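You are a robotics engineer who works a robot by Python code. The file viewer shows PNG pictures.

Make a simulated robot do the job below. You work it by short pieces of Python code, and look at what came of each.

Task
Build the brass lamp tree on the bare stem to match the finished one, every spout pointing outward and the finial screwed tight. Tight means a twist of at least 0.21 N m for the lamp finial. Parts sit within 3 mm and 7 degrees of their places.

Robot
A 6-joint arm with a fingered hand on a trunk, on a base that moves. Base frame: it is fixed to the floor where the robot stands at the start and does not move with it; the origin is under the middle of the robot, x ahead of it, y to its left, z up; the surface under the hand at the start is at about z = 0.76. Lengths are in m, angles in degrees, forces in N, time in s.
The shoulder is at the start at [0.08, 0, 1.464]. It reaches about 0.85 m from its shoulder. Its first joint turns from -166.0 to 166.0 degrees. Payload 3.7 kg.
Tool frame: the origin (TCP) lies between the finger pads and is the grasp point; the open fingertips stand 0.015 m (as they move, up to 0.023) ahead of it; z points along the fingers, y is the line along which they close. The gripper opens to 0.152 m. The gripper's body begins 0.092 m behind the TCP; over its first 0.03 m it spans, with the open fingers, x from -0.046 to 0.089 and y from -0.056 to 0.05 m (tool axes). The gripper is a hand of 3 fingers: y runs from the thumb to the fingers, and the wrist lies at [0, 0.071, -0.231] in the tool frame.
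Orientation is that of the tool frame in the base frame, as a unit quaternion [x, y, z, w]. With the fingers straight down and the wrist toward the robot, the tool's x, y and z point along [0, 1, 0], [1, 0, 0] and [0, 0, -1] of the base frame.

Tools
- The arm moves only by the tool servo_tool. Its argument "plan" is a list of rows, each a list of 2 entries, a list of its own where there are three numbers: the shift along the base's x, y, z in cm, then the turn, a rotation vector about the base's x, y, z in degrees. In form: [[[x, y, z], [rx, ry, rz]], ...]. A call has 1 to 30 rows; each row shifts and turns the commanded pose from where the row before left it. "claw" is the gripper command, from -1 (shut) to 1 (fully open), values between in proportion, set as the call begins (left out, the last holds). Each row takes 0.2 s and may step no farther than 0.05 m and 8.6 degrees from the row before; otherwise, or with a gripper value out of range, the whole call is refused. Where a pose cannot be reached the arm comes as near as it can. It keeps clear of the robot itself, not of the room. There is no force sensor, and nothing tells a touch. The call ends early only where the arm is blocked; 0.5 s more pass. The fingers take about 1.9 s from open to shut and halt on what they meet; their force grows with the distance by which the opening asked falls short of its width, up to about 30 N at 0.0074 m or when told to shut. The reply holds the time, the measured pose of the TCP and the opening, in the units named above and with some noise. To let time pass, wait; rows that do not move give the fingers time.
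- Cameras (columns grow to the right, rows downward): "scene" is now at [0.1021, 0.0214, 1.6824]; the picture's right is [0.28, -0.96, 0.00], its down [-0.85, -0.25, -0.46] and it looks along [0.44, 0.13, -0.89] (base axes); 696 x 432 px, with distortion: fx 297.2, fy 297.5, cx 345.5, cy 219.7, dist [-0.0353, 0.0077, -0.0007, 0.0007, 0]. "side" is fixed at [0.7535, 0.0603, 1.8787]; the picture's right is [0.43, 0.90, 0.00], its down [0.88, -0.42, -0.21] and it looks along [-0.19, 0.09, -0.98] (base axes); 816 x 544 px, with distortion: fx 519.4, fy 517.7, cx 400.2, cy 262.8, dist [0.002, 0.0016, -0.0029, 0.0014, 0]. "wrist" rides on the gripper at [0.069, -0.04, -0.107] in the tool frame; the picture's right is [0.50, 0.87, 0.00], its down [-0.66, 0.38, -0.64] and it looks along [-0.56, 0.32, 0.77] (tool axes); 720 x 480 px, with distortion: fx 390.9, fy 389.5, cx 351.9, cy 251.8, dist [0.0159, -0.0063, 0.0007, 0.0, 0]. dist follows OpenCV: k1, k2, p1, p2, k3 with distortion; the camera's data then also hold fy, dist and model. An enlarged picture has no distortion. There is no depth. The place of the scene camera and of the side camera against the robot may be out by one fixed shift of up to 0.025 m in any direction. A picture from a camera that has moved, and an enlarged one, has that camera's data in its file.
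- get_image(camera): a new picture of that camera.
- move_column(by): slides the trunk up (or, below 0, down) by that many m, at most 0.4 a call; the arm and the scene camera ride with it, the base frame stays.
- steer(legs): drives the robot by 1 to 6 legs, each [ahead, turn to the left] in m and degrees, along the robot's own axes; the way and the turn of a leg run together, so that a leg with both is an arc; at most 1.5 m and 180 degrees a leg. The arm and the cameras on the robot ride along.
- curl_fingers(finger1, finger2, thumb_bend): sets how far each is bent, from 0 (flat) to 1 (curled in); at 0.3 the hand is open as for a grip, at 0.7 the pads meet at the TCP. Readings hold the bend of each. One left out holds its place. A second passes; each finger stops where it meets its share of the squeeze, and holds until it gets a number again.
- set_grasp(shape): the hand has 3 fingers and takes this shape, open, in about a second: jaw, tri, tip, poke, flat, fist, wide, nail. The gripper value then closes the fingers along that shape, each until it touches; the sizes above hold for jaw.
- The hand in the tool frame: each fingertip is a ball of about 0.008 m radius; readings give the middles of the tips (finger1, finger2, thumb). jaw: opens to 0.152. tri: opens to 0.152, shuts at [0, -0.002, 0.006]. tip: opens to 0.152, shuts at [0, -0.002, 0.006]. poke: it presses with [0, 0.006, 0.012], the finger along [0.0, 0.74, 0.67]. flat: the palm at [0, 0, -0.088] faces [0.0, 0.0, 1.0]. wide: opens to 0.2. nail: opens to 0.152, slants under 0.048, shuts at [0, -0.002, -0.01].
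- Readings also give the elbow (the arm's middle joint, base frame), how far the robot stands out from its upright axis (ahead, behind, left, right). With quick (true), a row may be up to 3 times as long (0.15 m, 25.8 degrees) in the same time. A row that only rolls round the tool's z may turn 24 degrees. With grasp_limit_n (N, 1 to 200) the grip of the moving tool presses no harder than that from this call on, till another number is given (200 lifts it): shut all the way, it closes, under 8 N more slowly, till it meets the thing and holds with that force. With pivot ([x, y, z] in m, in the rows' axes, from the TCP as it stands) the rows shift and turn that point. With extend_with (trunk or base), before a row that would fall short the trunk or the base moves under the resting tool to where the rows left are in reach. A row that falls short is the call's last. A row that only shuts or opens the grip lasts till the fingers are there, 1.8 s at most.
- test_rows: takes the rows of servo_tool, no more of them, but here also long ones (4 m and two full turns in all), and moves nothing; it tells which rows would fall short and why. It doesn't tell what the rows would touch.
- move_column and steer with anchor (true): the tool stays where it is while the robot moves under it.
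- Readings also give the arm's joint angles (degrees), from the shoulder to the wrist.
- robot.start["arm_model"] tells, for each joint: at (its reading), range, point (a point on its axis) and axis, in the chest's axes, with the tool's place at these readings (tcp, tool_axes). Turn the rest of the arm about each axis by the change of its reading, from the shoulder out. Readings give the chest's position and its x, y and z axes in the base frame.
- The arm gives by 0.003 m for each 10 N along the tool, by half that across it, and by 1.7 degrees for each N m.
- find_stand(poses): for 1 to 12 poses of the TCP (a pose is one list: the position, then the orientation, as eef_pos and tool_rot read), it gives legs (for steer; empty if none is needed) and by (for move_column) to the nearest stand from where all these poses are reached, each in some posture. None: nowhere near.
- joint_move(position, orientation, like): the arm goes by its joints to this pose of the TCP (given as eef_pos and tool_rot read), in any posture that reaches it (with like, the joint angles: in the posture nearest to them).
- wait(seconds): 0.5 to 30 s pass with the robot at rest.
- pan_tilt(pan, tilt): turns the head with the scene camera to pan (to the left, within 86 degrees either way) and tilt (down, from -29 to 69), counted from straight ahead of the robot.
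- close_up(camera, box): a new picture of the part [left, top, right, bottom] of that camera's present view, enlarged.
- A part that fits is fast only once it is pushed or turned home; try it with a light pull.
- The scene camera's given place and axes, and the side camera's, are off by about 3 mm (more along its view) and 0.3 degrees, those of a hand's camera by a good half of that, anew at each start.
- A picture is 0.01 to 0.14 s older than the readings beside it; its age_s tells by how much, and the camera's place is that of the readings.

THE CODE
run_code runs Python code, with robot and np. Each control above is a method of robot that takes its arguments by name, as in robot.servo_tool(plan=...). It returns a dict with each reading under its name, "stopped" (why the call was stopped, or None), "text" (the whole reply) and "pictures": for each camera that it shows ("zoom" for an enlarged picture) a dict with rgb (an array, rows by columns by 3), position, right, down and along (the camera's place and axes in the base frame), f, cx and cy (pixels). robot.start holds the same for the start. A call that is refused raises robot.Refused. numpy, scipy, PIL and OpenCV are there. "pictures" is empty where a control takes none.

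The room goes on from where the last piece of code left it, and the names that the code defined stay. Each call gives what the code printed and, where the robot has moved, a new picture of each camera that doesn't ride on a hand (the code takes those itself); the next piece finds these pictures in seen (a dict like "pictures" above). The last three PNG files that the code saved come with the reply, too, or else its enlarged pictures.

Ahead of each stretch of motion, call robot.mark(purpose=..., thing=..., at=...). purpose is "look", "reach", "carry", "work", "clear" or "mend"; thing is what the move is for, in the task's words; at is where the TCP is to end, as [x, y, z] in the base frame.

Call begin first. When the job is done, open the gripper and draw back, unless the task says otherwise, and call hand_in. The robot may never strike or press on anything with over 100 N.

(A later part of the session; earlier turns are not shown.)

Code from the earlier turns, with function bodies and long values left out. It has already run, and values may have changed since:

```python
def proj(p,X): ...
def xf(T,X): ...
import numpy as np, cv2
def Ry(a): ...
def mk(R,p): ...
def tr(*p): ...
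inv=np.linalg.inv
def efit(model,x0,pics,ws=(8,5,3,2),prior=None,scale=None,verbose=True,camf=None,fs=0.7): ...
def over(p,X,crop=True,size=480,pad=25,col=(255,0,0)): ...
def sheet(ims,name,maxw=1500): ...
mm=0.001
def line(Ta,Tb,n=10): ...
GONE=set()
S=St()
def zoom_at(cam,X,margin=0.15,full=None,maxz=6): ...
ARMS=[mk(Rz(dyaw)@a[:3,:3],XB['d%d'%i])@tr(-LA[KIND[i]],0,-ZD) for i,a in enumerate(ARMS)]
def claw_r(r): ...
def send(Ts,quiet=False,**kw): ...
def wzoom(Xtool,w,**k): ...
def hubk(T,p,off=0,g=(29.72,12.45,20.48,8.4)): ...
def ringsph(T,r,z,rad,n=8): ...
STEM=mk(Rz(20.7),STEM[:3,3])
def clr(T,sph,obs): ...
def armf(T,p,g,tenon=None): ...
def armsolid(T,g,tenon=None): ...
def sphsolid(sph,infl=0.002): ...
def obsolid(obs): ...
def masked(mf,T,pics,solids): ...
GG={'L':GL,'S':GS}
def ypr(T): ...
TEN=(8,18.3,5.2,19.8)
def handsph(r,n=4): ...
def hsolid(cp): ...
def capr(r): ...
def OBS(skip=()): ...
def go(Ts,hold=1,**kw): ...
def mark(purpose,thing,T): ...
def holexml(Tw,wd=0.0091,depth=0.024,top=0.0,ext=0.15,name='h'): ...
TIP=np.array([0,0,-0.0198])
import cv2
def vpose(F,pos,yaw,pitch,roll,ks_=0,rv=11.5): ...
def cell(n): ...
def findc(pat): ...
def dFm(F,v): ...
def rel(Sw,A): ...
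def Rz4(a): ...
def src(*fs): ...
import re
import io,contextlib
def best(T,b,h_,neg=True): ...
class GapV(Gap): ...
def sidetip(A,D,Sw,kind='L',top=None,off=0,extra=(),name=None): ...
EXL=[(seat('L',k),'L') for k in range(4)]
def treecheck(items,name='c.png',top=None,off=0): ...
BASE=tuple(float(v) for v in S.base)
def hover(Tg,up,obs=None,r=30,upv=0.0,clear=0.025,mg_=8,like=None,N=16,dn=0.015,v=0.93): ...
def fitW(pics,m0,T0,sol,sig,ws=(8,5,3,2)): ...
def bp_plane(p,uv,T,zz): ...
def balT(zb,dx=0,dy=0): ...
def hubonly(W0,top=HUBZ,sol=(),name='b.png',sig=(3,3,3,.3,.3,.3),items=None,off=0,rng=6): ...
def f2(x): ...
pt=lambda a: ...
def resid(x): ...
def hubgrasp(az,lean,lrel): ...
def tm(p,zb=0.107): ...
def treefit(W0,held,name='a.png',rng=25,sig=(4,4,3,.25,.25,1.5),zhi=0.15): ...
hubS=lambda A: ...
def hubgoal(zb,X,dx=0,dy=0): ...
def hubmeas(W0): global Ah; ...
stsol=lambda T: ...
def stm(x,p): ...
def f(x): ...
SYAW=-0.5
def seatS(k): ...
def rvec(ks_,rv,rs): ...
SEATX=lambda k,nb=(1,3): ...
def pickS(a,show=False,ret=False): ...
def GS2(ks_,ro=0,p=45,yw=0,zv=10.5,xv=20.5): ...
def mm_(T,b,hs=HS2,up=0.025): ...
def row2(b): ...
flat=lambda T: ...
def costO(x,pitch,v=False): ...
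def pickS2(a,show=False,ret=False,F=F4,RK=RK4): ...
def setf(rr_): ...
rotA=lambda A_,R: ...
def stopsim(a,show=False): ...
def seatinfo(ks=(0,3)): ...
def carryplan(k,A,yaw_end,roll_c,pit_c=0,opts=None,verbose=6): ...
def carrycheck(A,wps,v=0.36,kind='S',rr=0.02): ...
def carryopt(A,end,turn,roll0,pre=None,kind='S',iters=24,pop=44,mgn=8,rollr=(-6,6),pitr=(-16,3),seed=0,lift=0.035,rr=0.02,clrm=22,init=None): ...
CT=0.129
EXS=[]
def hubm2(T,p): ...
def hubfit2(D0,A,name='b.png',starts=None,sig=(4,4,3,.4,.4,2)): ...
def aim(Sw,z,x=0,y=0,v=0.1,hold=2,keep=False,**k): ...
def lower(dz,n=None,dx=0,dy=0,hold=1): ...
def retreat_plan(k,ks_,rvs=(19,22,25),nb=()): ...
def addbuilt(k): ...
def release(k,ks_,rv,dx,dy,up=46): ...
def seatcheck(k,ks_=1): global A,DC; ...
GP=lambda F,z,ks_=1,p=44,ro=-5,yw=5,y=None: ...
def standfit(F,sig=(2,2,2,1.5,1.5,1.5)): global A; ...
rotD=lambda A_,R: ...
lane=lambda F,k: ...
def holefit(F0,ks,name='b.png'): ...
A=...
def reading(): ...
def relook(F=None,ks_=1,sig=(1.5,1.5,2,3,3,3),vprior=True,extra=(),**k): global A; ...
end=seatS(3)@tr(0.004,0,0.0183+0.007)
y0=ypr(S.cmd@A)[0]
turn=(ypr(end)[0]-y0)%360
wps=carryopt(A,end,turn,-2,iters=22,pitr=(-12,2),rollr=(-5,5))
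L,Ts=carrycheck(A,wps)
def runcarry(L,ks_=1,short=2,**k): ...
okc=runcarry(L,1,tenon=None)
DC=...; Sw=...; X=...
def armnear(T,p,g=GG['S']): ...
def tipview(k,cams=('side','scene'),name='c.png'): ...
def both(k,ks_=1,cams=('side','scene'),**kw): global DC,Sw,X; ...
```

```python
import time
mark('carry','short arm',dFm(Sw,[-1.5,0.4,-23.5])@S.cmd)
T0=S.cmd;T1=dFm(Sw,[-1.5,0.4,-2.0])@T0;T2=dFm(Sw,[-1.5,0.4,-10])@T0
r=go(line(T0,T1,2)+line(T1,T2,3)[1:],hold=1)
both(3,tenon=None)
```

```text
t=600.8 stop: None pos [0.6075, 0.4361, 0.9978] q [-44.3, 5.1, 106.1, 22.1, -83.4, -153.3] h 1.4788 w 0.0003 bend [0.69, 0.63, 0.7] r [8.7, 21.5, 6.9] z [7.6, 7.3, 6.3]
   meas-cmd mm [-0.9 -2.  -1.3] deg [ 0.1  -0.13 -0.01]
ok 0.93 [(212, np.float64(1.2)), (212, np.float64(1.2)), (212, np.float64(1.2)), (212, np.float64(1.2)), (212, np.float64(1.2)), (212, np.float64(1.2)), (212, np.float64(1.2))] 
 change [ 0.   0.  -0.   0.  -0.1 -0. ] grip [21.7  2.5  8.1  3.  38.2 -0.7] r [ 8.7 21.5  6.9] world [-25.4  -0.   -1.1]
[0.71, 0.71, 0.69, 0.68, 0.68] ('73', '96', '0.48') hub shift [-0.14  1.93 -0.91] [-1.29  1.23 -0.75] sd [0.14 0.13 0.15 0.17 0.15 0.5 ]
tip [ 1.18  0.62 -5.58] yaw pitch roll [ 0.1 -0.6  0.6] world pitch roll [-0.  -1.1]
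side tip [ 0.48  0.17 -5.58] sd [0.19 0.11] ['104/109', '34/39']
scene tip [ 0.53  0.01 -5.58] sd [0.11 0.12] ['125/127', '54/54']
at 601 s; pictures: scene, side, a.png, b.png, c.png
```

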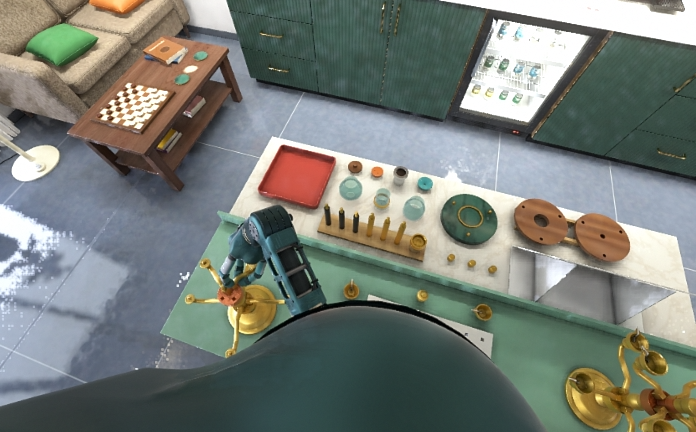

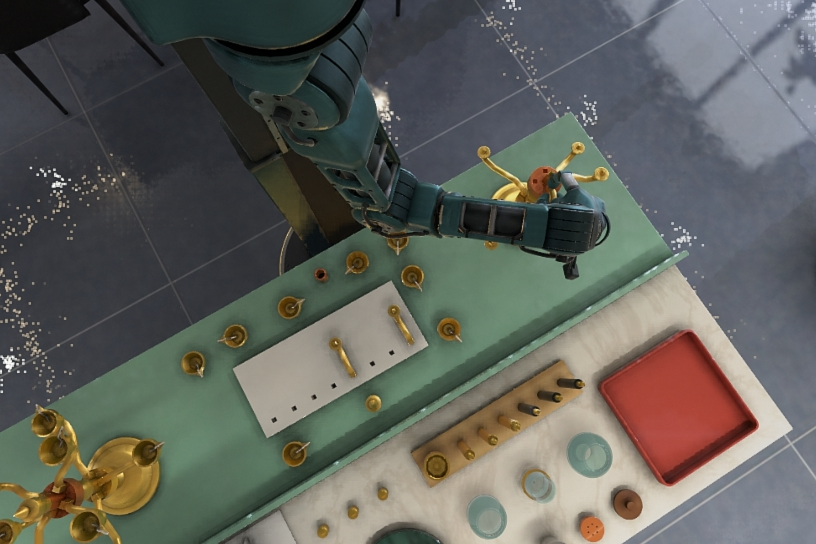

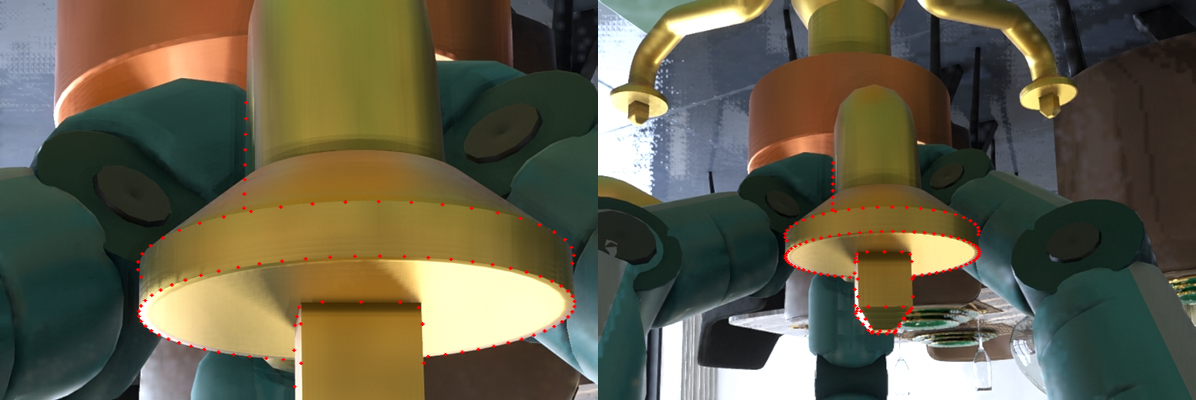

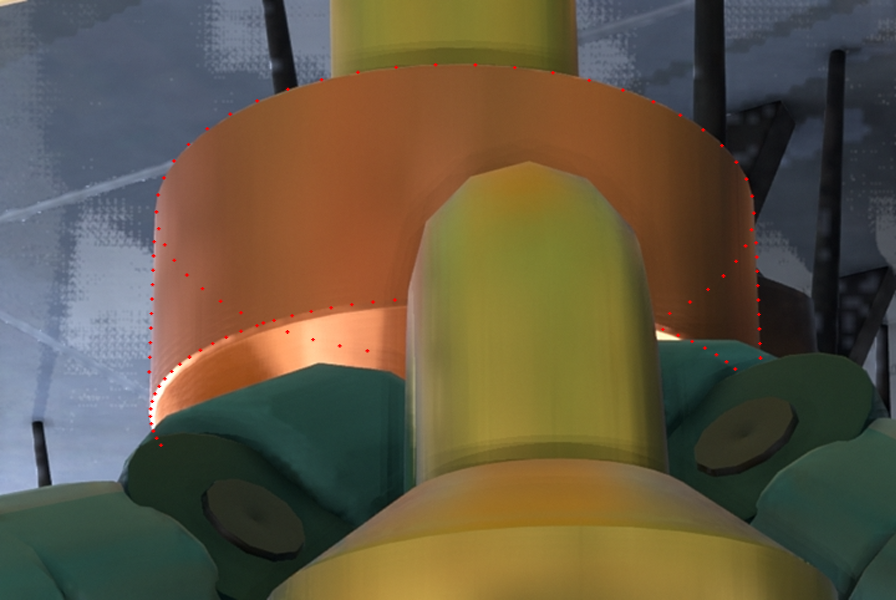

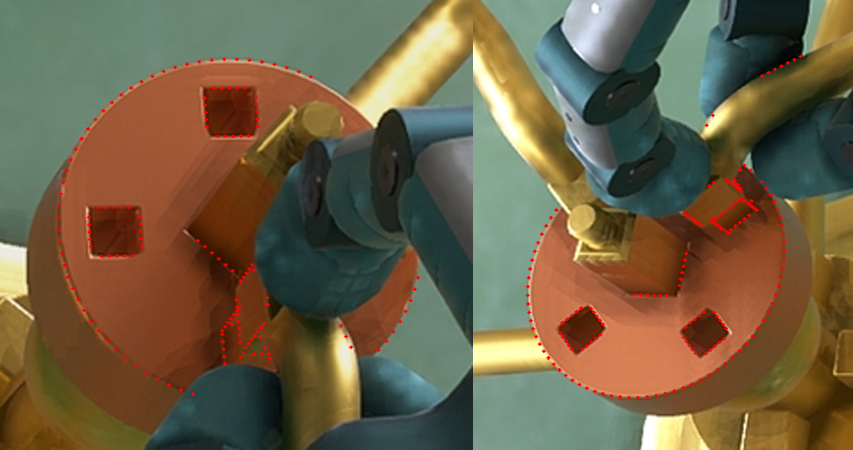

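```python
r=lower(13.4,dx=-0.3,dy=-0.1)
both(3,tenon=None)
```

```text
t=602.5 stop: None pos [0.6066, 0.4356, 0.9864] q [-44.1, 4.5, 103.9, 22.4, -80.9, -154.4] h 1.4788 w 0.0028 bend [0.68, 0.63, 0.69] r [10.4, 21.5, 10.4] z [7.1, 7.3, 6.0]
   meas-cmd mm [-1.2 -2.2  0.7] deg [ 0.2  -0.18 -0.05]
ok 0.91 [(196, np.float64(2.4)), (196, np.float64(2.4)), (196, np.float64(2.4)), (196, np.float64(2.4)), (196, np.float64(2.4)), (183, np.float64(0.9)), (182, np.float64(3.0))] 
 change [-0.2  0.1  0.2  0.3  0.7  0.2] grip [21.8  2.3  8.1  2.8 37.5 -1. ] r [10.4 21.5 10.4] world [-25.2   0.6  -0.8]
[0.88, 0.87, 0.87, 0.86, 0.86] ('24', '27', '0.13') hub shift [-0.46  2.05 -0.93] [-0.3   1.1  -0.76] sd [0.22 0.2  0.21 0.23 0.24 0.5 ]
tip [  0.94   0.45 -18.63] yaw pitch roll [ 0.4 -0.2 -0. ] world pitch roll [ 0.6 -0.8]
side tip [  0.52  -0.42 -18.63] sd [0.15 0.11] ['100/104', '26/33']
scene tip [  0.33  -0.74 -18.63] sd [0.14 0.12] ['118/118', '41/41']
at 602 s; pictures: scene, side, a.png, b.png, c.png
```

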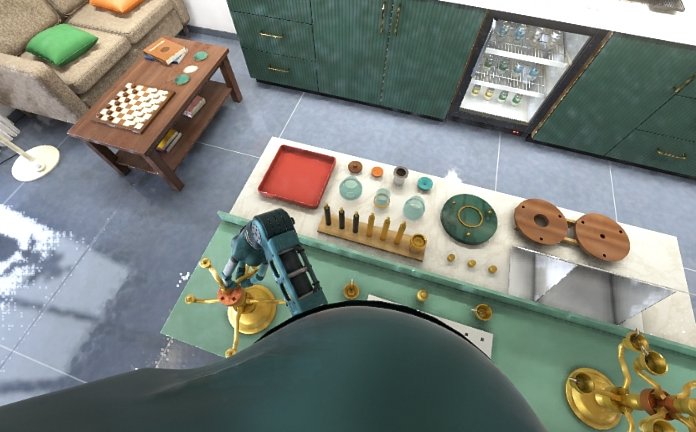

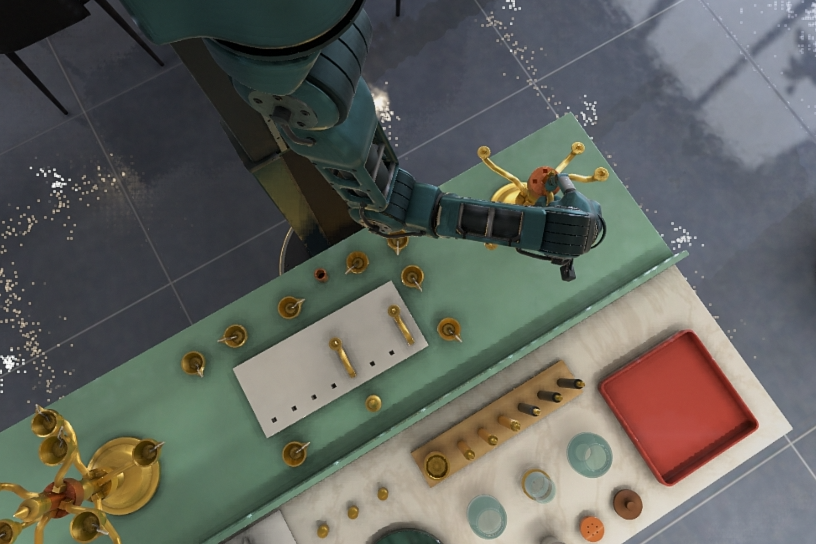

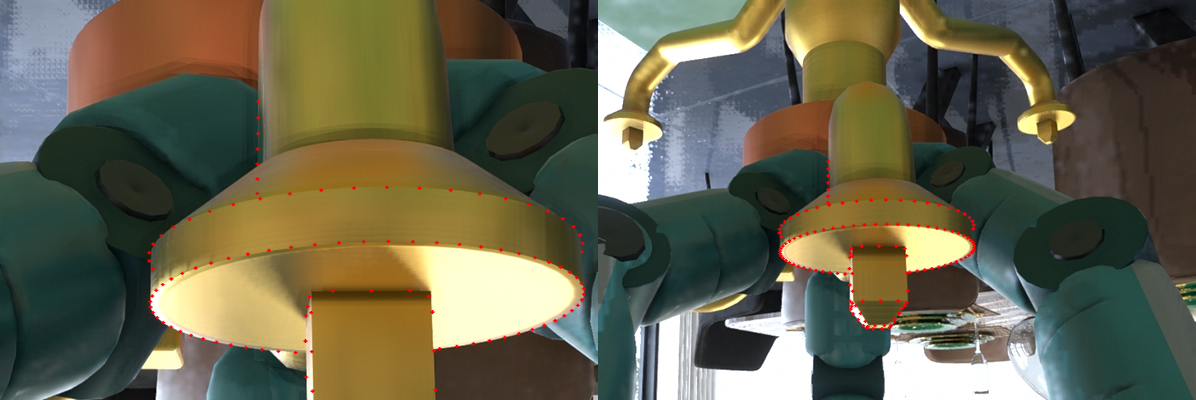

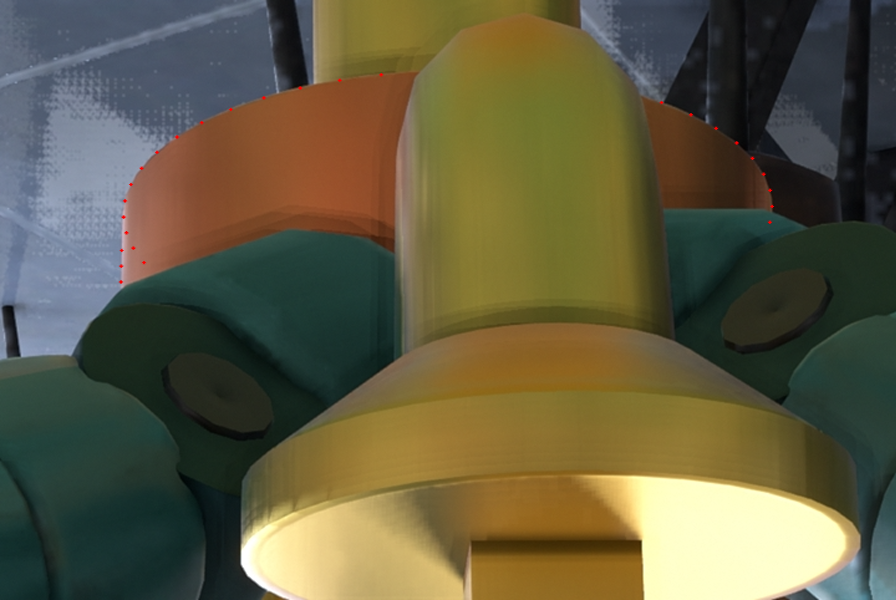

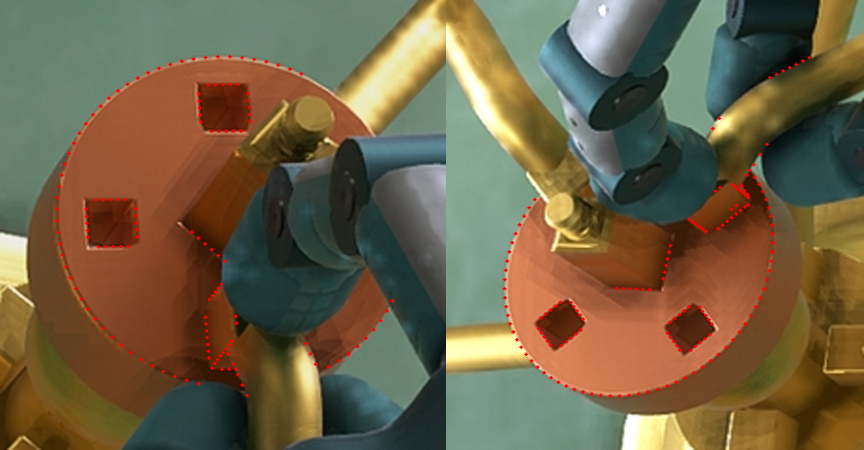

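```python
rp=retreat_plan(3,1,nb=(1,))
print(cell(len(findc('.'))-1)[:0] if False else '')
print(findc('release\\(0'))
```

```text
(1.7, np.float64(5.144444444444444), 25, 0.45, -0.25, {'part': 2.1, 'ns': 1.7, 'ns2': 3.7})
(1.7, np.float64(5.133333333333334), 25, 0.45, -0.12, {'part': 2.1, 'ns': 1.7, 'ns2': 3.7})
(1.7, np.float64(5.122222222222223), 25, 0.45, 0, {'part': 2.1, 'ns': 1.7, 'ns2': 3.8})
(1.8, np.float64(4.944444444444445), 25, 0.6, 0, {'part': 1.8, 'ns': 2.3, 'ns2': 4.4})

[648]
at 602 s; pictures: none, as the robot has not moved
```

```python
ok=release(3,1,24.5,0.5,-0.12);print(ok)
if ok:
    addbuilt(3);GONE.add('a6') if isinstance(GONE,set) else None
    seatcheck(3)
    treecheck(EXS+EXL)
```

```text
margin 17.902377222254387
t=603.8 stop: None pos [0.6067, 0.4354, 0.9864] q [-44.1, 4.5, 104.0, 22.3, -81.0, -154.4] h 1.4788 w 0.0229 bend [0.63, 0.63, 0.63] r [21.0, 21.5, 23.1] z [7.2, 7.3, 6.2]
[[0.0183, 0.0102, 0.0072], [-0.0181, 0.0116, 0.0073], [0.0, -0.0231, 0.0062]] meas-cmd [-1.1 -2.4  0.7]
t=606.0 stop: None pos [0.6255, 0.4211, 1.0326] q [-40.0, 6.8, 111.4, 23.9, -91.4, -154.1] h 1.4788 w 0.0257 bend [0.62, 0.64, 0.62] r [23.0, 21.5, 24.0] z [5.7, 6.6, 5.7]
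   meas-cmd mm [-1.6 -2.1  1.2] deg [ 0.16 -0.31  0.01]
True
hub ok 0.83 arm ok 0.85
tip [  1.16   0.08 -18.13] yaw pitch roll [ 0.6  1.5 -0.1] world pitch roll [ 2.1 -0.8]
S 65 disc off (radial, tangential) [ 0.12 -0.22] ray [0.43 0.39]
S -25 disc off (radial, tangential) [-1.92  2.73] ray [-0.26  0.31]
L 21 disc off (radial, tangential) [3.16 4.52] ray [0.09 0.44]
L 111 disc off (radial, tangential) [-0.31  2.72] ray [0.58 0.05]
L -159 disc off (radial, tangential) [0.4 3.7] ray [ 0.18 -0.44]
L -69 disc off (radial, tangential) [-1.74 -7.63] ray [-0.31 -0.05]
at 606 s; pictures: scene, side, b.png, a.png, c.png
```

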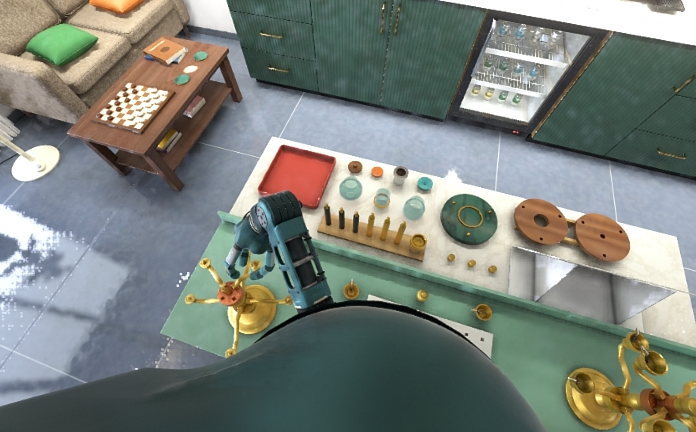

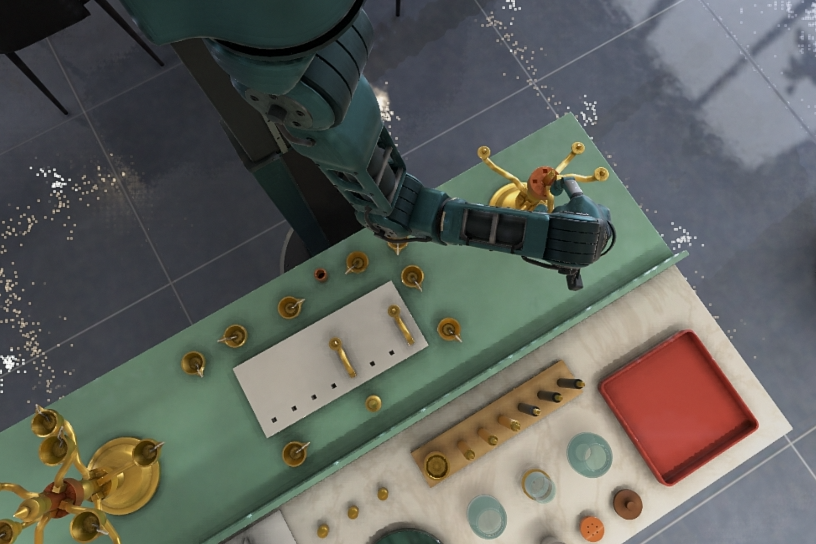

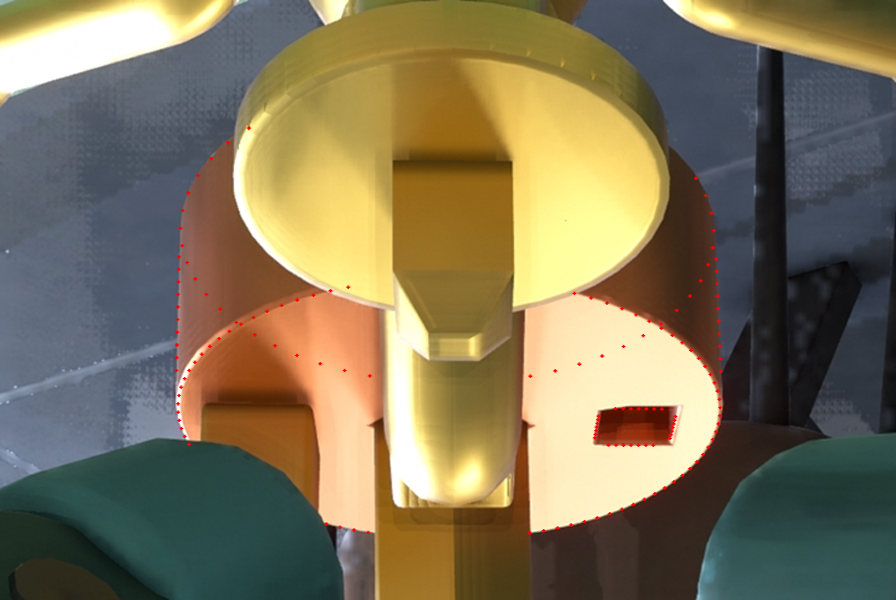

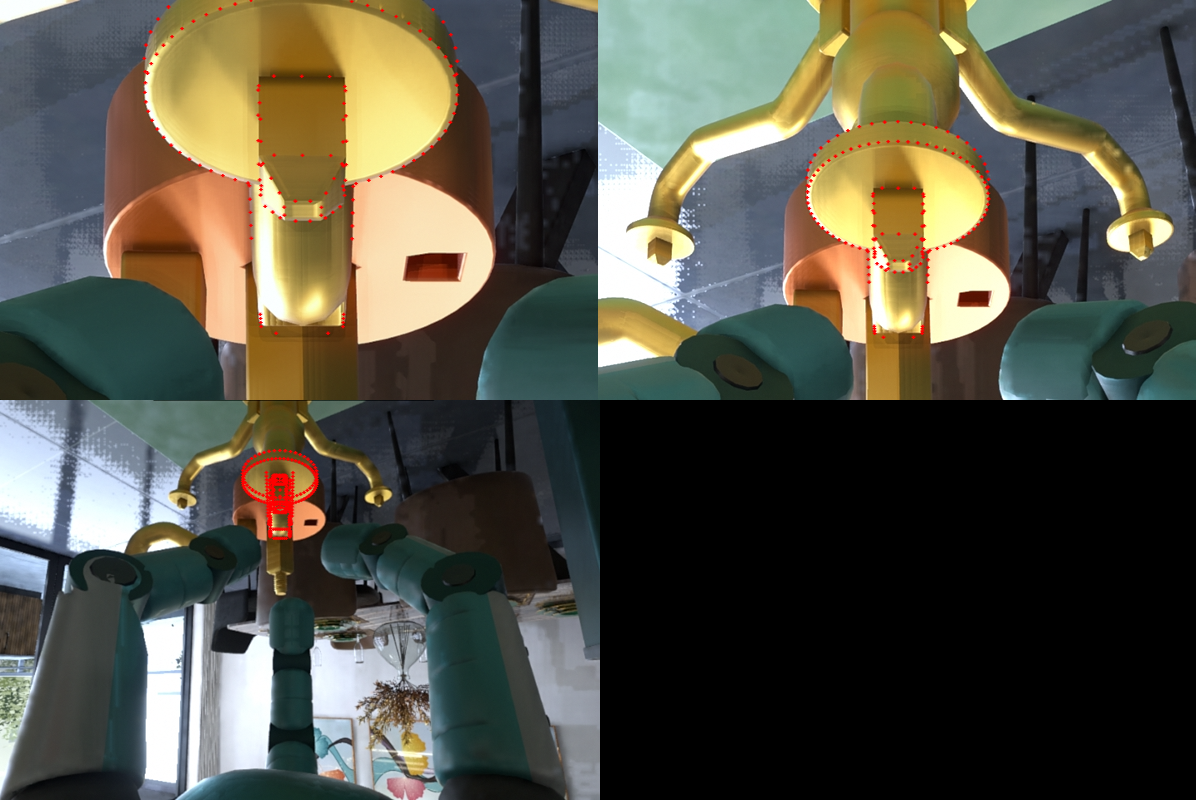

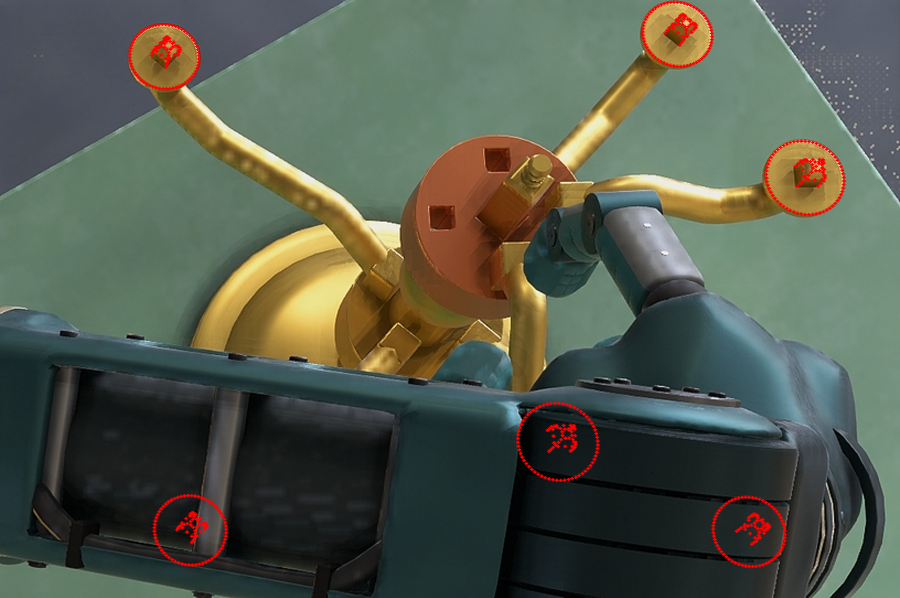

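```python
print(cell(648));print(GG['S'],TEN,TIP)
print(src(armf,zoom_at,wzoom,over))
ims=[]
for c in ('scene','side'):
    z=zoom_at(c,xf(seatS(3),np.array([[-.04,-.03,-.02],[.03,.03,.03],[-.04,.03,.03],[.03,-.03,-.02]])),margin=0.02);ims.append(z['rgb'])
sheet(ims,'c.png',maxw=1500)
```

```text
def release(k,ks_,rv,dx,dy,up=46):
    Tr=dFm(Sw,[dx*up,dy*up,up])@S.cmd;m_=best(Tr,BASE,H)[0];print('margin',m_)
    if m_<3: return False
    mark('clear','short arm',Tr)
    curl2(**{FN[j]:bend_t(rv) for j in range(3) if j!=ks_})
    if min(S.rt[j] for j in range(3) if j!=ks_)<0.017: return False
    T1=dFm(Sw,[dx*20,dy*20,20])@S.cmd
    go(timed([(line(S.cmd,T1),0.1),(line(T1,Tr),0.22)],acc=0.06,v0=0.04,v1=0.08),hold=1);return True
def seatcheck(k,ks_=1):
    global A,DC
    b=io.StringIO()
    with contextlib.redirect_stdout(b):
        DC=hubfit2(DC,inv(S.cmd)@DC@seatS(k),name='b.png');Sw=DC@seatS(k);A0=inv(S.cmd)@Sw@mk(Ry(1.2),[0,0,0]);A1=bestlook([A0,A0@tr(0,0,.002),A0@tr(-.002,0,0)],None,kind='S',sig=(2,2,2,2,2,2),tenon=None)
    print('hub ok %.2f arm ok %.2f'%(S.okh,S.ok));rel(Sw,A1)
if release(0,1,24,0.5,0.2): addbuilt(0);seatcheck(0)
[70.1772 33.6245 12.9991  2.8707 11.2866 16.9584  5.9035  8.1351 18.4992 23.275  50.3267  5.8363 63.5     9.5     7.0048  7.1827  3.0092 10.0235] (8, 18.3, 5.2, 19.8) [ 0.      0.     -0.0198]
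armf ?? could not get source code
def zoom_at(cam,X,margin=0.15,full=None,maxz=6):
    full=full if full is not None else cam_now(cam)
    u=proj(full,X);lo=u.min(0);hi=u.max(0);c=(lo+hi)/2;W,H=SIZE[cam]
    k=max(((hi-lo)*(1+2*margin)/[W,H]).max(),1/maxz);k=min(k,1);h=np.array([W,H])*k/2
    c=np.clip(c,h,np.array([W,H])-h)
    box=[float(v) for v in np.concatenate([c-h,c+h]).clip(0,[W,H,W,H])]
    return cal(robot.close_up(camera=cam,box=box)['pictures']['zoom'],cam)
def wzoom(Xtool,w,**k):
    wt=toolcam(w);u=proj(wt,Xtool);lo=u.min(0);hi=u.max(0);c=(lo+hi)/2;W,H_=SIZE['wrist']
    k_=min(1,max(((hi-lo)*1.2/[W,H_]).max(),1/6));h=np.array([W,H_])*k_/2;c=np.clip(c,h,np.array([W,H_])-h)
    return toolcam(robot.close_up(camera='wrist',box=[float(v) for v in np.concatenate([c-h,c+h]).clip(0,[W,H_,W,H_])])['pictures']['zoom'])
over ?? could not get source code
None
at 606 s; pictures: c.png
```

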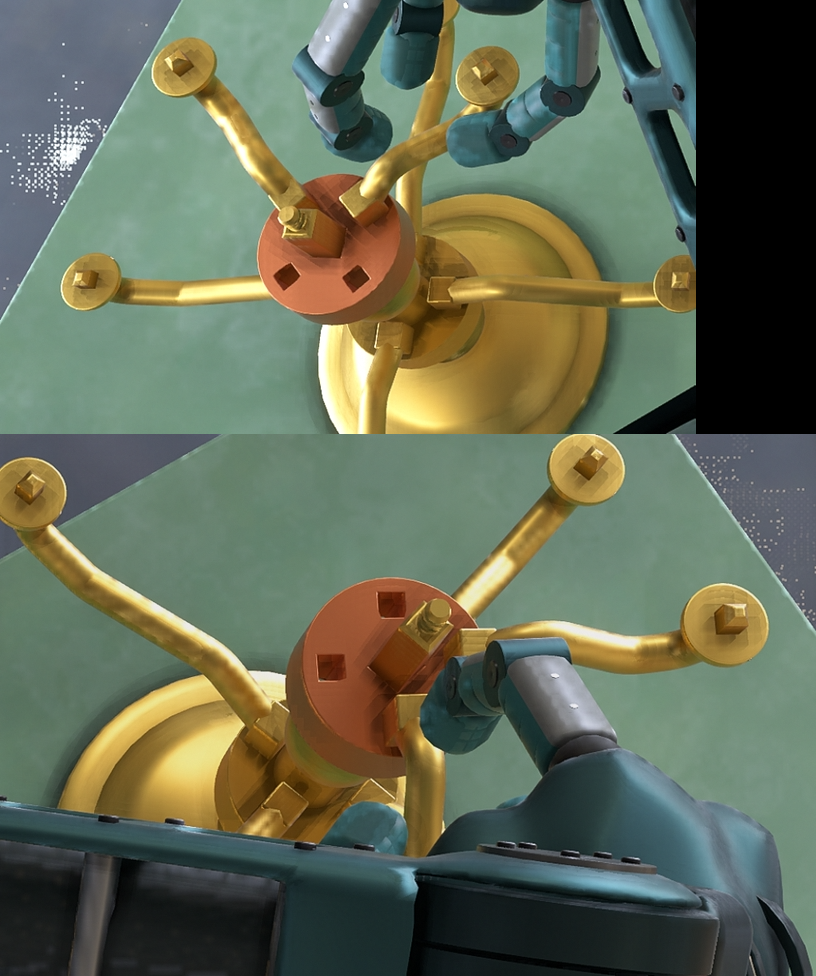

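```python
ims=[]
for c in ('scene','side'):
    z=zoom_at(c,xf(seatS(3),np.array([[0,0,0.],[0.001,0.001,0.008]])),margin=0.02)
    u=proj(z,xf(seatS(3),np.array([[0,0,0.005]])))[0];im=z['rgb'];x0,y0=int(u[0]),int(u[1]);cr=im[max(0,y0-90):y0+90,max(0,x0-110):x0+110]
    ims.append(cv2.resize(cr,None,fx=3,fy=3,interpolation=cv2.INTER_CUBIC))
w=robot.get_image(camera='wrist')['pictures']['wrist']
Xt=xf(inv(S.cmd)@DC@seatS(3),np.array([[0,-.022,0],[0,.022,0],[0,0,.02],[0.01,0,-.004]]))
zw=wzoom(Xt,w);ims.append(zw['rgb'])
sheet(ims,'c.png',maxw=1400)
```

```text
at 606 s; pictures: c.png
```

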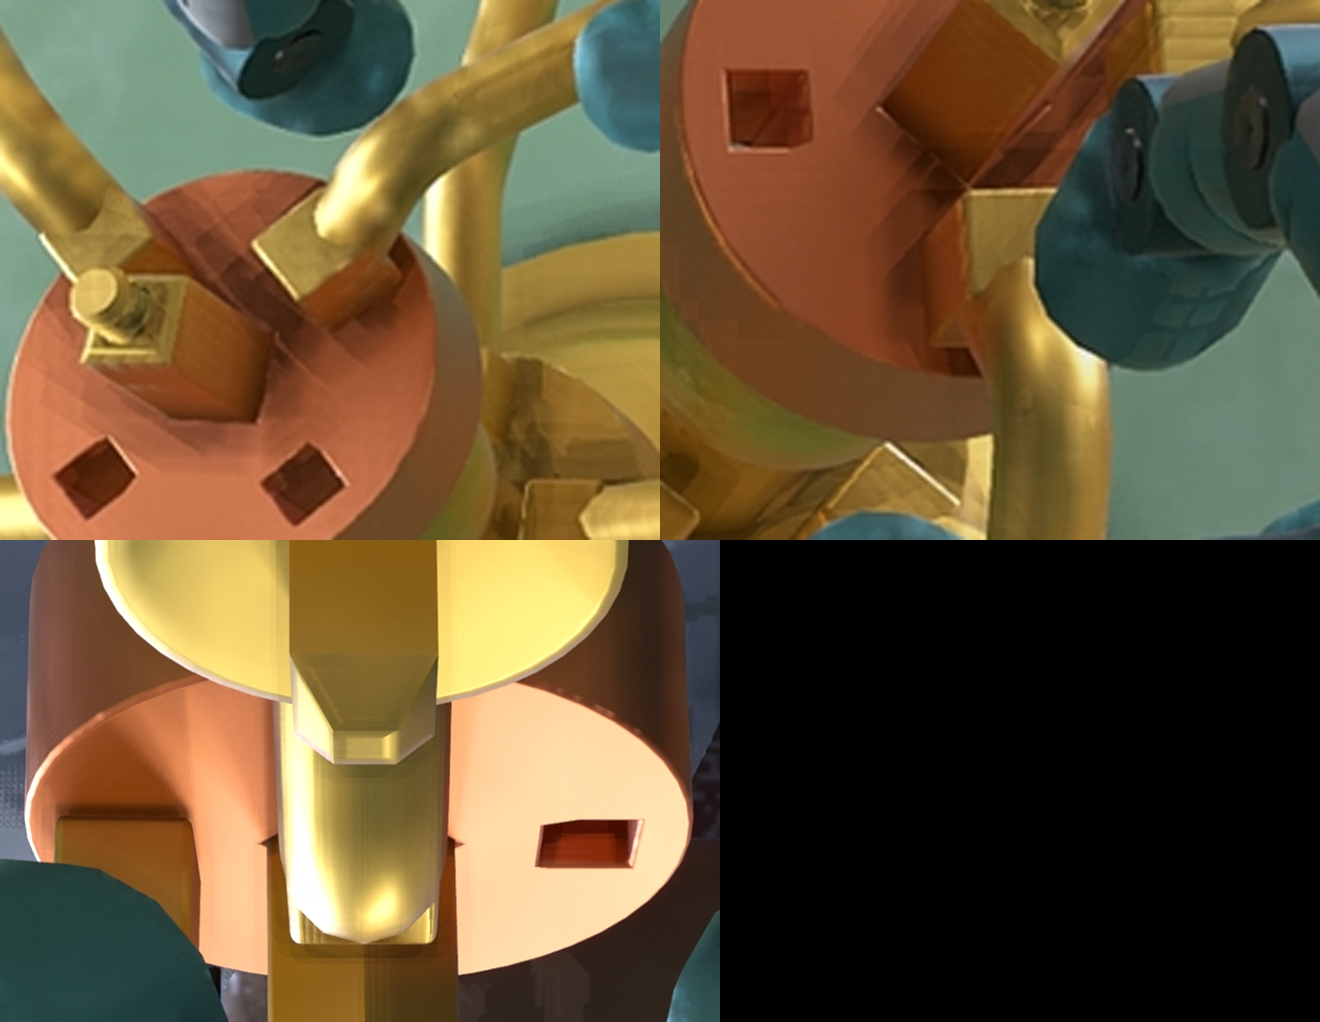

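```python
def seatfit(ks,cams=('side','scene'),name='c.png',hand=True):
    Ht=STEM@tr(0,0,CT)@Rz4(SYAW);ims=[]
    hs=hsolid([xf(inv(DC)@S.cmd,c) for c in capr(np.clip(S.rt*1000,6.5,84))]);pal=sphsolid(np.c_[xf(inv(DC)@S.cmd,[[0,0,-.112],[0,0,-.14],[0,.035,-.19],[0,.07,-.23]]),[.046,.046,.045,.05]],0.0)
    st=obsolid([('s','b',STEM@tr(0,0,0.088),np.array([.0064,.0064,.088]))]);sol=[hs,pal,st]+[armsolid(T_,GG[k_]) for T_,k_ in EXS]
    hubS_=sphsolid(ringsph(Ht,0.019,-0.011,0.0108,20),0.0)
    for k in ks:
        Sm=seatS(k);zs=[];shs=[]
        for c in cams:
            z=zoom_at(c,xf(Sm,np.array([[-.05,-.03,0],[.085,.03,0.04],[-.05,.03,0],[.085,-.03,.04]])),margin=0.02);e1,e2=np.array(z['right']),np.array(z['down']);b=io.StringIO()
            with contextlib.redirect_stdout(b):
                mh=masked(lambda T,p:hubk(T,p,45),Ht,[z],sol);x,_=efit(lambda x,p:mh(tr((x[0]*e1+x[1]*e2)*mm)@Ht@Rz4(x[2]),p),[0,0,0],[z],ws=(5,3,2),prior=[2,2,1])
            sh=tr((x[0]*e1+x[1]*e2)*mm)@Ht@Rz4(x[2])@inv(Ht);z['sh']=sh;zs.append(z)
        mf=masked(armnear,Sm,zs,sol+[hubS_]);pose=lambda y,p:p['sh']@Sm@tr(y[0]*mm,y[1]*mm,y[2]*mm)@mk(Ry(y[3]),[0,0,0])
        b=io.StringIO()
        with contextlib.redirect_stdout(b): y,sd=efit(lambda y,p:mf(pose(y,p),p),[0,0,0.8,1],zs,ws=(6,4,3,2),prior=[.3,.3,3,1])
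        print('S',k,'dx dy dz pitch',y.round(2),'sd',sd.round(2),re.findall(r'\d+/\d+',b.getvalue()))
        for z in zs: ims.append(over(z,mf(pose(y,z),z)[0],size=450,pad=30))
    sheet(ims,name,maxw=1400)
seatfit([0,3])
```

```text
S 0 dx dy dz pitch [-0.24 -0.3   1.24  1.11] sd [0.16 0.1  0.35 0.46] ['36/36', '54/55']
S 3 dx dy dz pitch [ 0.15  0.05 -0.07  0.61] sd [0.13 0.13 0.36 0.48] ['51/54', '69/72']
at 606 s; pictures: c.png
```

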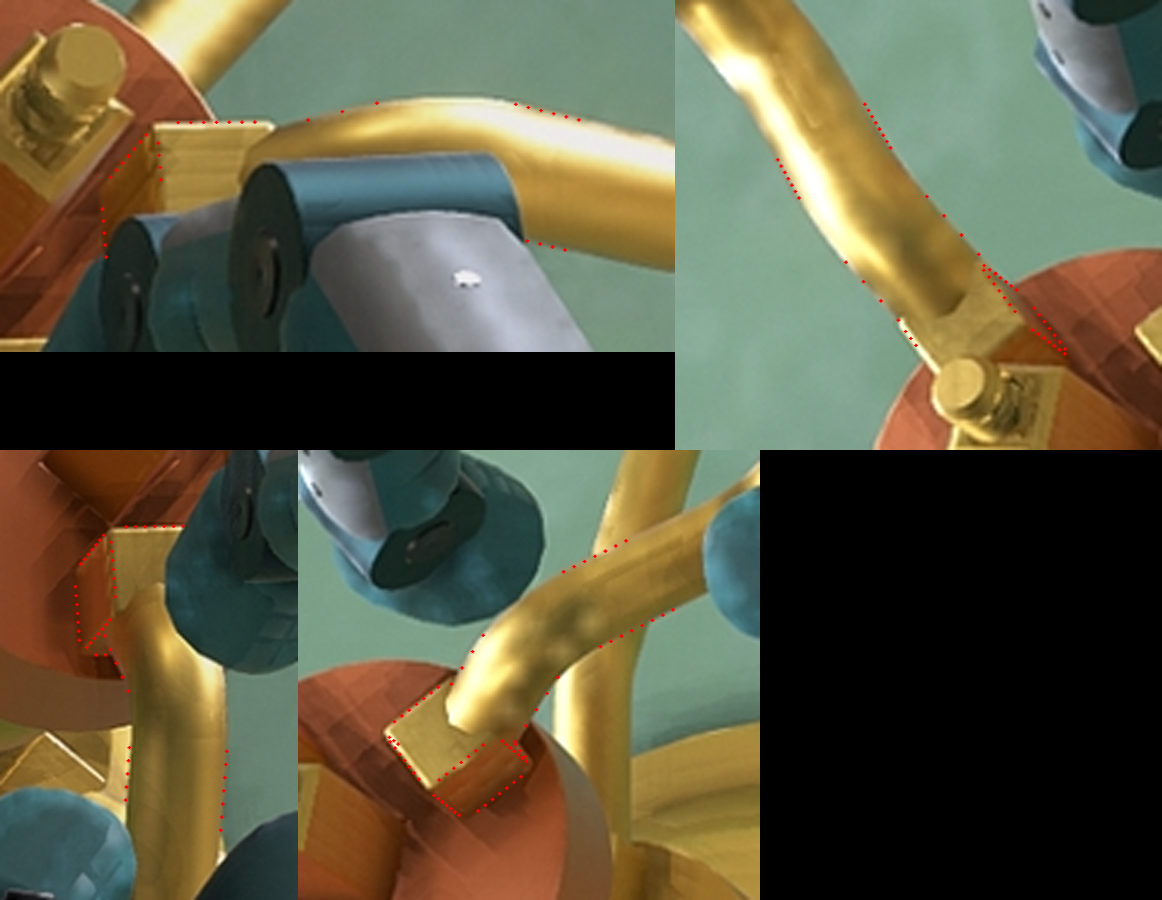

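```python
n=max(findc('def seatfit'))
print(GONE)
for k,ks_ in ((1,0),(2,2),(2,0)):
    for yw in (-5,0,5,10,15):
        out=[]
        for p in (35,39,43):
            T=vpose(seatS(k),[21.7,0.14*yw+1,8.1],yw,p,0,ks_)
            hs_=(1.479,1.45,1.42,1.40,1.38,1.35)
            out.append([int(min(best(T,BASE,h)[0],best(dFm(seatS(k),[4,0,26])@T,BASE,h)[0],best(dFm(seatS(k),[20,0,46])@T,BASE,h)[0]+5)) for h in hs_])
        print(k,ks_,yw,out)
for j in (0,3):
    F=flat(ARMS[j])
    for ks_ in (0,2):
        for ro in (-10,-3,5):
            T=GP(F,13.3,ks_,44,ro,5);print('lane',j,'ks',ks_,'ro',ro,[int(min(best(T,BASE,h)[0],best(tr(0,0,.03)@T,BASE,h)[0])) for h in (1.479,1.45,1.42,1.40,1.38,1.35)],best(T,BASE,1.42)[1].round(0) if best(T,BASE,1.42)[0]>0 else None)
```

```text
{'hb', 'a7', 'bal', 'a6', 'a4', 'hc', 'a5', 'a2', 'a1'}
1 0 -5 [[-4, -1, 1, 3, 5, 2], [-5, -2, 1, 3, 5, 2], [-6, -2, 1, 3, 5, 3]]
1 0 0 [[0, 2, 5, 7, 8, 3], [-1, 1, 5, 7, 8, 3], [-2, 1, 4, 7, 8, 4]]
1 0 5 [[3, 6, 9, 11, 8, 3], [3, 6, 9, 11, 9, 4], [2, 5, 8, 11, 9, 5]]
1 0 10 [[8, 10, 13, 13, 9, 4], [7, 10, 13, 13, 10, 4], [6, 9, 12, 14, 10, 5]]
1 0 15 [[13, 15, 17, 14, 10, 4], [12, 14, 17, 14, 11, 5], [10, 13, 17, 15, 11, 6]]
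2 2 -5 [[22, 16, 10, 6, 3, -1], [24, 18, 12, 8, 4, 0], [27, 21, 14, 10, 6, 1]]
2 2 0 [[21, 15, 9, 5, 2, -3], [23, 17, 11, 7, 3, -1], [26, 19, 13, 9, 5, 0]]
2 2 5 [[20, 14, 8, 4, 1, -4], [23, 16, 10, 6, 2, -3], [25, 19, 12, 8, 4, -1]]
2 2 10 [[8, 4, 2, 0, 0, -4], [18, 10, 6, 3, 2, -3], [25, 18, 12, 8, 4, -1]]
2 2 15 [[8, 4, 2, 0, 0, -4], [15, 10, 6, 3, 2, -3], [25, 18, 12, 8, 4, -1]]
2 0 -5 [[16, 11, 6, 1, -2, -10], [16, 11, 6, 2, 0, -6], [16, 10, 5, 2, 0, -5]]
2 0 0 [[15, 9, 2, -1, -5, -12], [16, 11, 6, 3, -1, -8], [16, 11, 5, 2, 0, -4]]
2 0 5 [[11, 5, 0, -4, -8, -14], [15, 10, 4, 0, -4, -10], [17, 11, 6, 3, 0, -6]]
2 0 10 [[6, 1, -4, -8, -11, -17], [11, 6, 0, -3, -7, -13], [16, 10, 4, 0, -3, -9]]
2 0 15 [[2, -2, -7, -11, -15, -20], [7, 1, -3, -7, -11, -16], [11, 6, 0, -3, -7, -12]]
lane 0 ks 0 ro -10 [16, 12, 7, 4, 1, -3] [  55.  -22.   96.   39. -103.  -11.]
lane 0 ks 0 ro -3 [16, 9, 4, 2, 0, 0] [ 49. -25. 100.  37. -95.  -9.]
lane 0 ks 0 ro 5 [-9, -15, -20, -23, -25, -26] None
lane 0 ks 2 ro -10 [28, 28, 27, 27, 27, 26] [ 85. -30.  83.  85. -87.  64.]
lane 0 ks 2 ro -3 [29, 29, 28, 28, 26, 24] [ 85. -32.  84.  86. -86.  56.]
lane 0 ks 2 ro 5 [31, 30, 28, 26, 24, 18] [ 84. -34.  85.  87. -84.  46.]
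lane 3 ks 0 ro -10 [6, 0, -5, -9, -13, -18] None
lane 3 ks 0 ro -3 [10, 4, -1, -5, -8, -14] [  72.   -7.   86.   29. -111.  -25.]
lane 3 ks 0 ro 5 [16, 11, 5, 1, -2, -8] [  70.  -11.   92.   26. -104.  -26.]
lane 3 ks 2 ro -10 [17, 23, 23, 22, 21, 21] [ 90. -10.  72.  83. -91.  71.]
lane 3 ks 2 ro -3 [23, 24, 23, 22, 22, 21] [ 91. -13.  75.  83. -91.  64.]
lane 3 ks 2 ro 5 [25, 24, 23, 23, 22, 22] [ 91. -15.  76.  83. -90.  56.]
at 606 s; pictures: none, as the robot has not moved
```

```python
F3=flat(ARMS[3])
g3r=GapV(holexml(F3,top=-0.0003,ext=0.132).replace('conaffinity="3"','conaffinity="11"'),'S')
TA=GP(F3,13.3,2,44,0,4,y=0.4)
c=[g3r(tr(0,0,u)@TA,[20.5,20.5,26],None,F3) for u in (0,.006,.012,.02,.03)];print(c[0],{n:min(a[n] for a in c) for n in c[0]})
print(clr(TA,handsph(0.026),[o for o in OBS() if o[0][:2] not in('a3','ra')]))
Ts,ok,c_=hover(TA,0.032,r=26,upv=0.015,dn=0.012,N=20);print(ok,c_)
for T in Ts[::3]: print(np.round(T[:3,3],3),end=' ')
print(S.Q[::3].round(0))
```

```text
{'part': 5.1, 'h': 0.9} {'part': 3.4, 'h': 0.9}
(np.float64(26.0), 'table')
rows 51 margin 8 q4min 66 q2min -14 maxdq 6 tilt 44 zmax 1.062 {'a3t1': '15@51', 'a3t0': '15@51', 'S3d': '16@0', 'S3p': '16@0', 'a3d': '23@51'}
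52 (15.0, 'a3t0', 49.0) [ 91. -11.  66.  83. -89.  54.]
test: every row is in reach
True 15.0
[0.627 0.423 1.031] [0.63  0.42  1.059] [0.648 0.393 1.057] [0.671 0.355 1.036] [0.693 0.313 1.011] [0.713 0.269 0.986] [0.729 0.225 0.962] [0.741 0.182 0.942] [0.748 0.142 0.926] [0.751 0.105 0.913] [0.75  0.071 0.904] [0.744 0.041 0.896] [0.737 0.015 0.89 ] [ 0.728 -0.006  0.884] [ 0.72  -0.022  0.877] [ 0.712 -0.032  0.869] [ 0.707 -0.037  0.857] [ 0.705 -0.038  0.84 ] [[ -40.    7.  111.   24.  -91. -154.]
 [ -40.    8.  117.   20.  -97. -145.]
 [ -37.    4.  123.   10. -102. -128.]
 [ -31.   -0.  124.    3. -105. -114.]
 [ -24.   -5.  124.   -2. -106. -100.]
 [ -15.   -8.  122.   -3. -107.  -86.]
 [  -6.  -11.  119.   -3. -107.  -71.]
 [   4.  -13.  116.    1. -107.  -57.]
 [  15.  -14.  113.    6. -107.  -43.]
 [  25.  -14.  110.   13. -107.  -30.]
 [  36.  -14.  106.   21. -107.  -16.]
 [  46.  -14.  103.   31. -107.   -4.]
 [  56.  -14.   99.   41. -106.    9.]
 [  66.  -14.   94.   51. -104.   21.]
 [  75.  -14.   89.   61. -101.   33.]
 [  83.  -13.   82.   71.  -96.   44.]
 [  89.  -13.   74.   80.  -91.   54.]
 [  91.  -11.   66.   83.  -89.   54.]]
at 606 s; pictures: scene, side
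```

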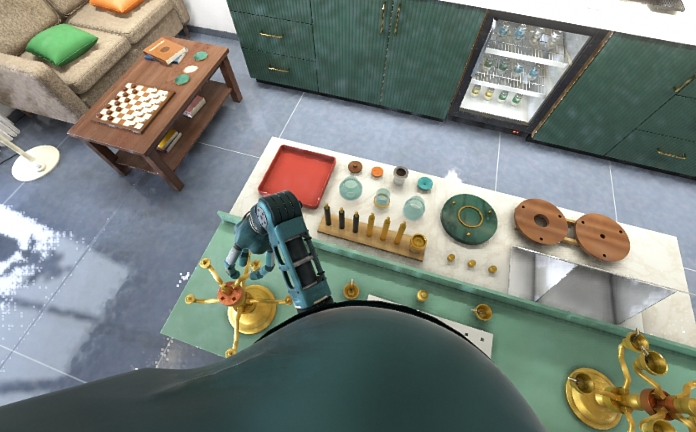

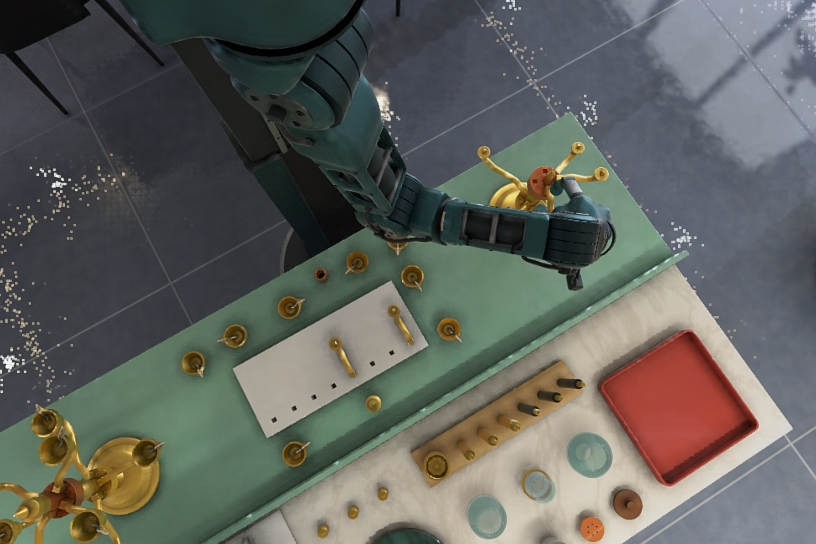

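```python
mark('reach','short arm',TA)
r=go(Ts,hold=2,claw=claw_r(0.0205),grasp_limit_n=8)
Fm_=standfit(tr(2*mm,2*mm,0)@F3)
treecheck(EXS+EXL,'b.png')
```

```text
t=617.1 stop: None pos [0.7032, -0.0406, 0.8393] q [91.5, -10.5, 64.8, 83.3, -89.5, 54.2] h 1.4788 w 0.0245 bend [0.64, 0.64, 0.64] r [20.6, 21.5, 19.7] z [5.8, 6.6, 5.8]
   meas-cmd mm [-1.6 -2.7 -0.8] deg [ 0.09 -0.18  0.18]
ok 0.90 in F [-2.1 -0.5  0.9] [0.6 0.7 0. ] tips [[27.0, 20.7, 44.2], [28.6, -16.3, 43.7], [6.5, 0.8, 64.6]]
S 65 disc off (radial, tangential) [ 0.11 -0.24] ray [0.43 0.39]
S -25 disc off (radial, tangential) [0.3 0.5] ray [-0.26  0.31]
L 21 disc off (radial, tangential) [0.54 1.54] ray [0.09 0.44]
L 111 disc off (radial, tangential) [-0.31  2.72] ray [0.58 0.05]
L -159 disc off (radial, tangential) [0.39 3.79] ray [ 0.18 -0.44]
L -69 disc off (radial, tangential) [1.92 2.82] ray [-0.31 -0.05]
at 617 s; pictures: scene, side, a.png, b.png
```

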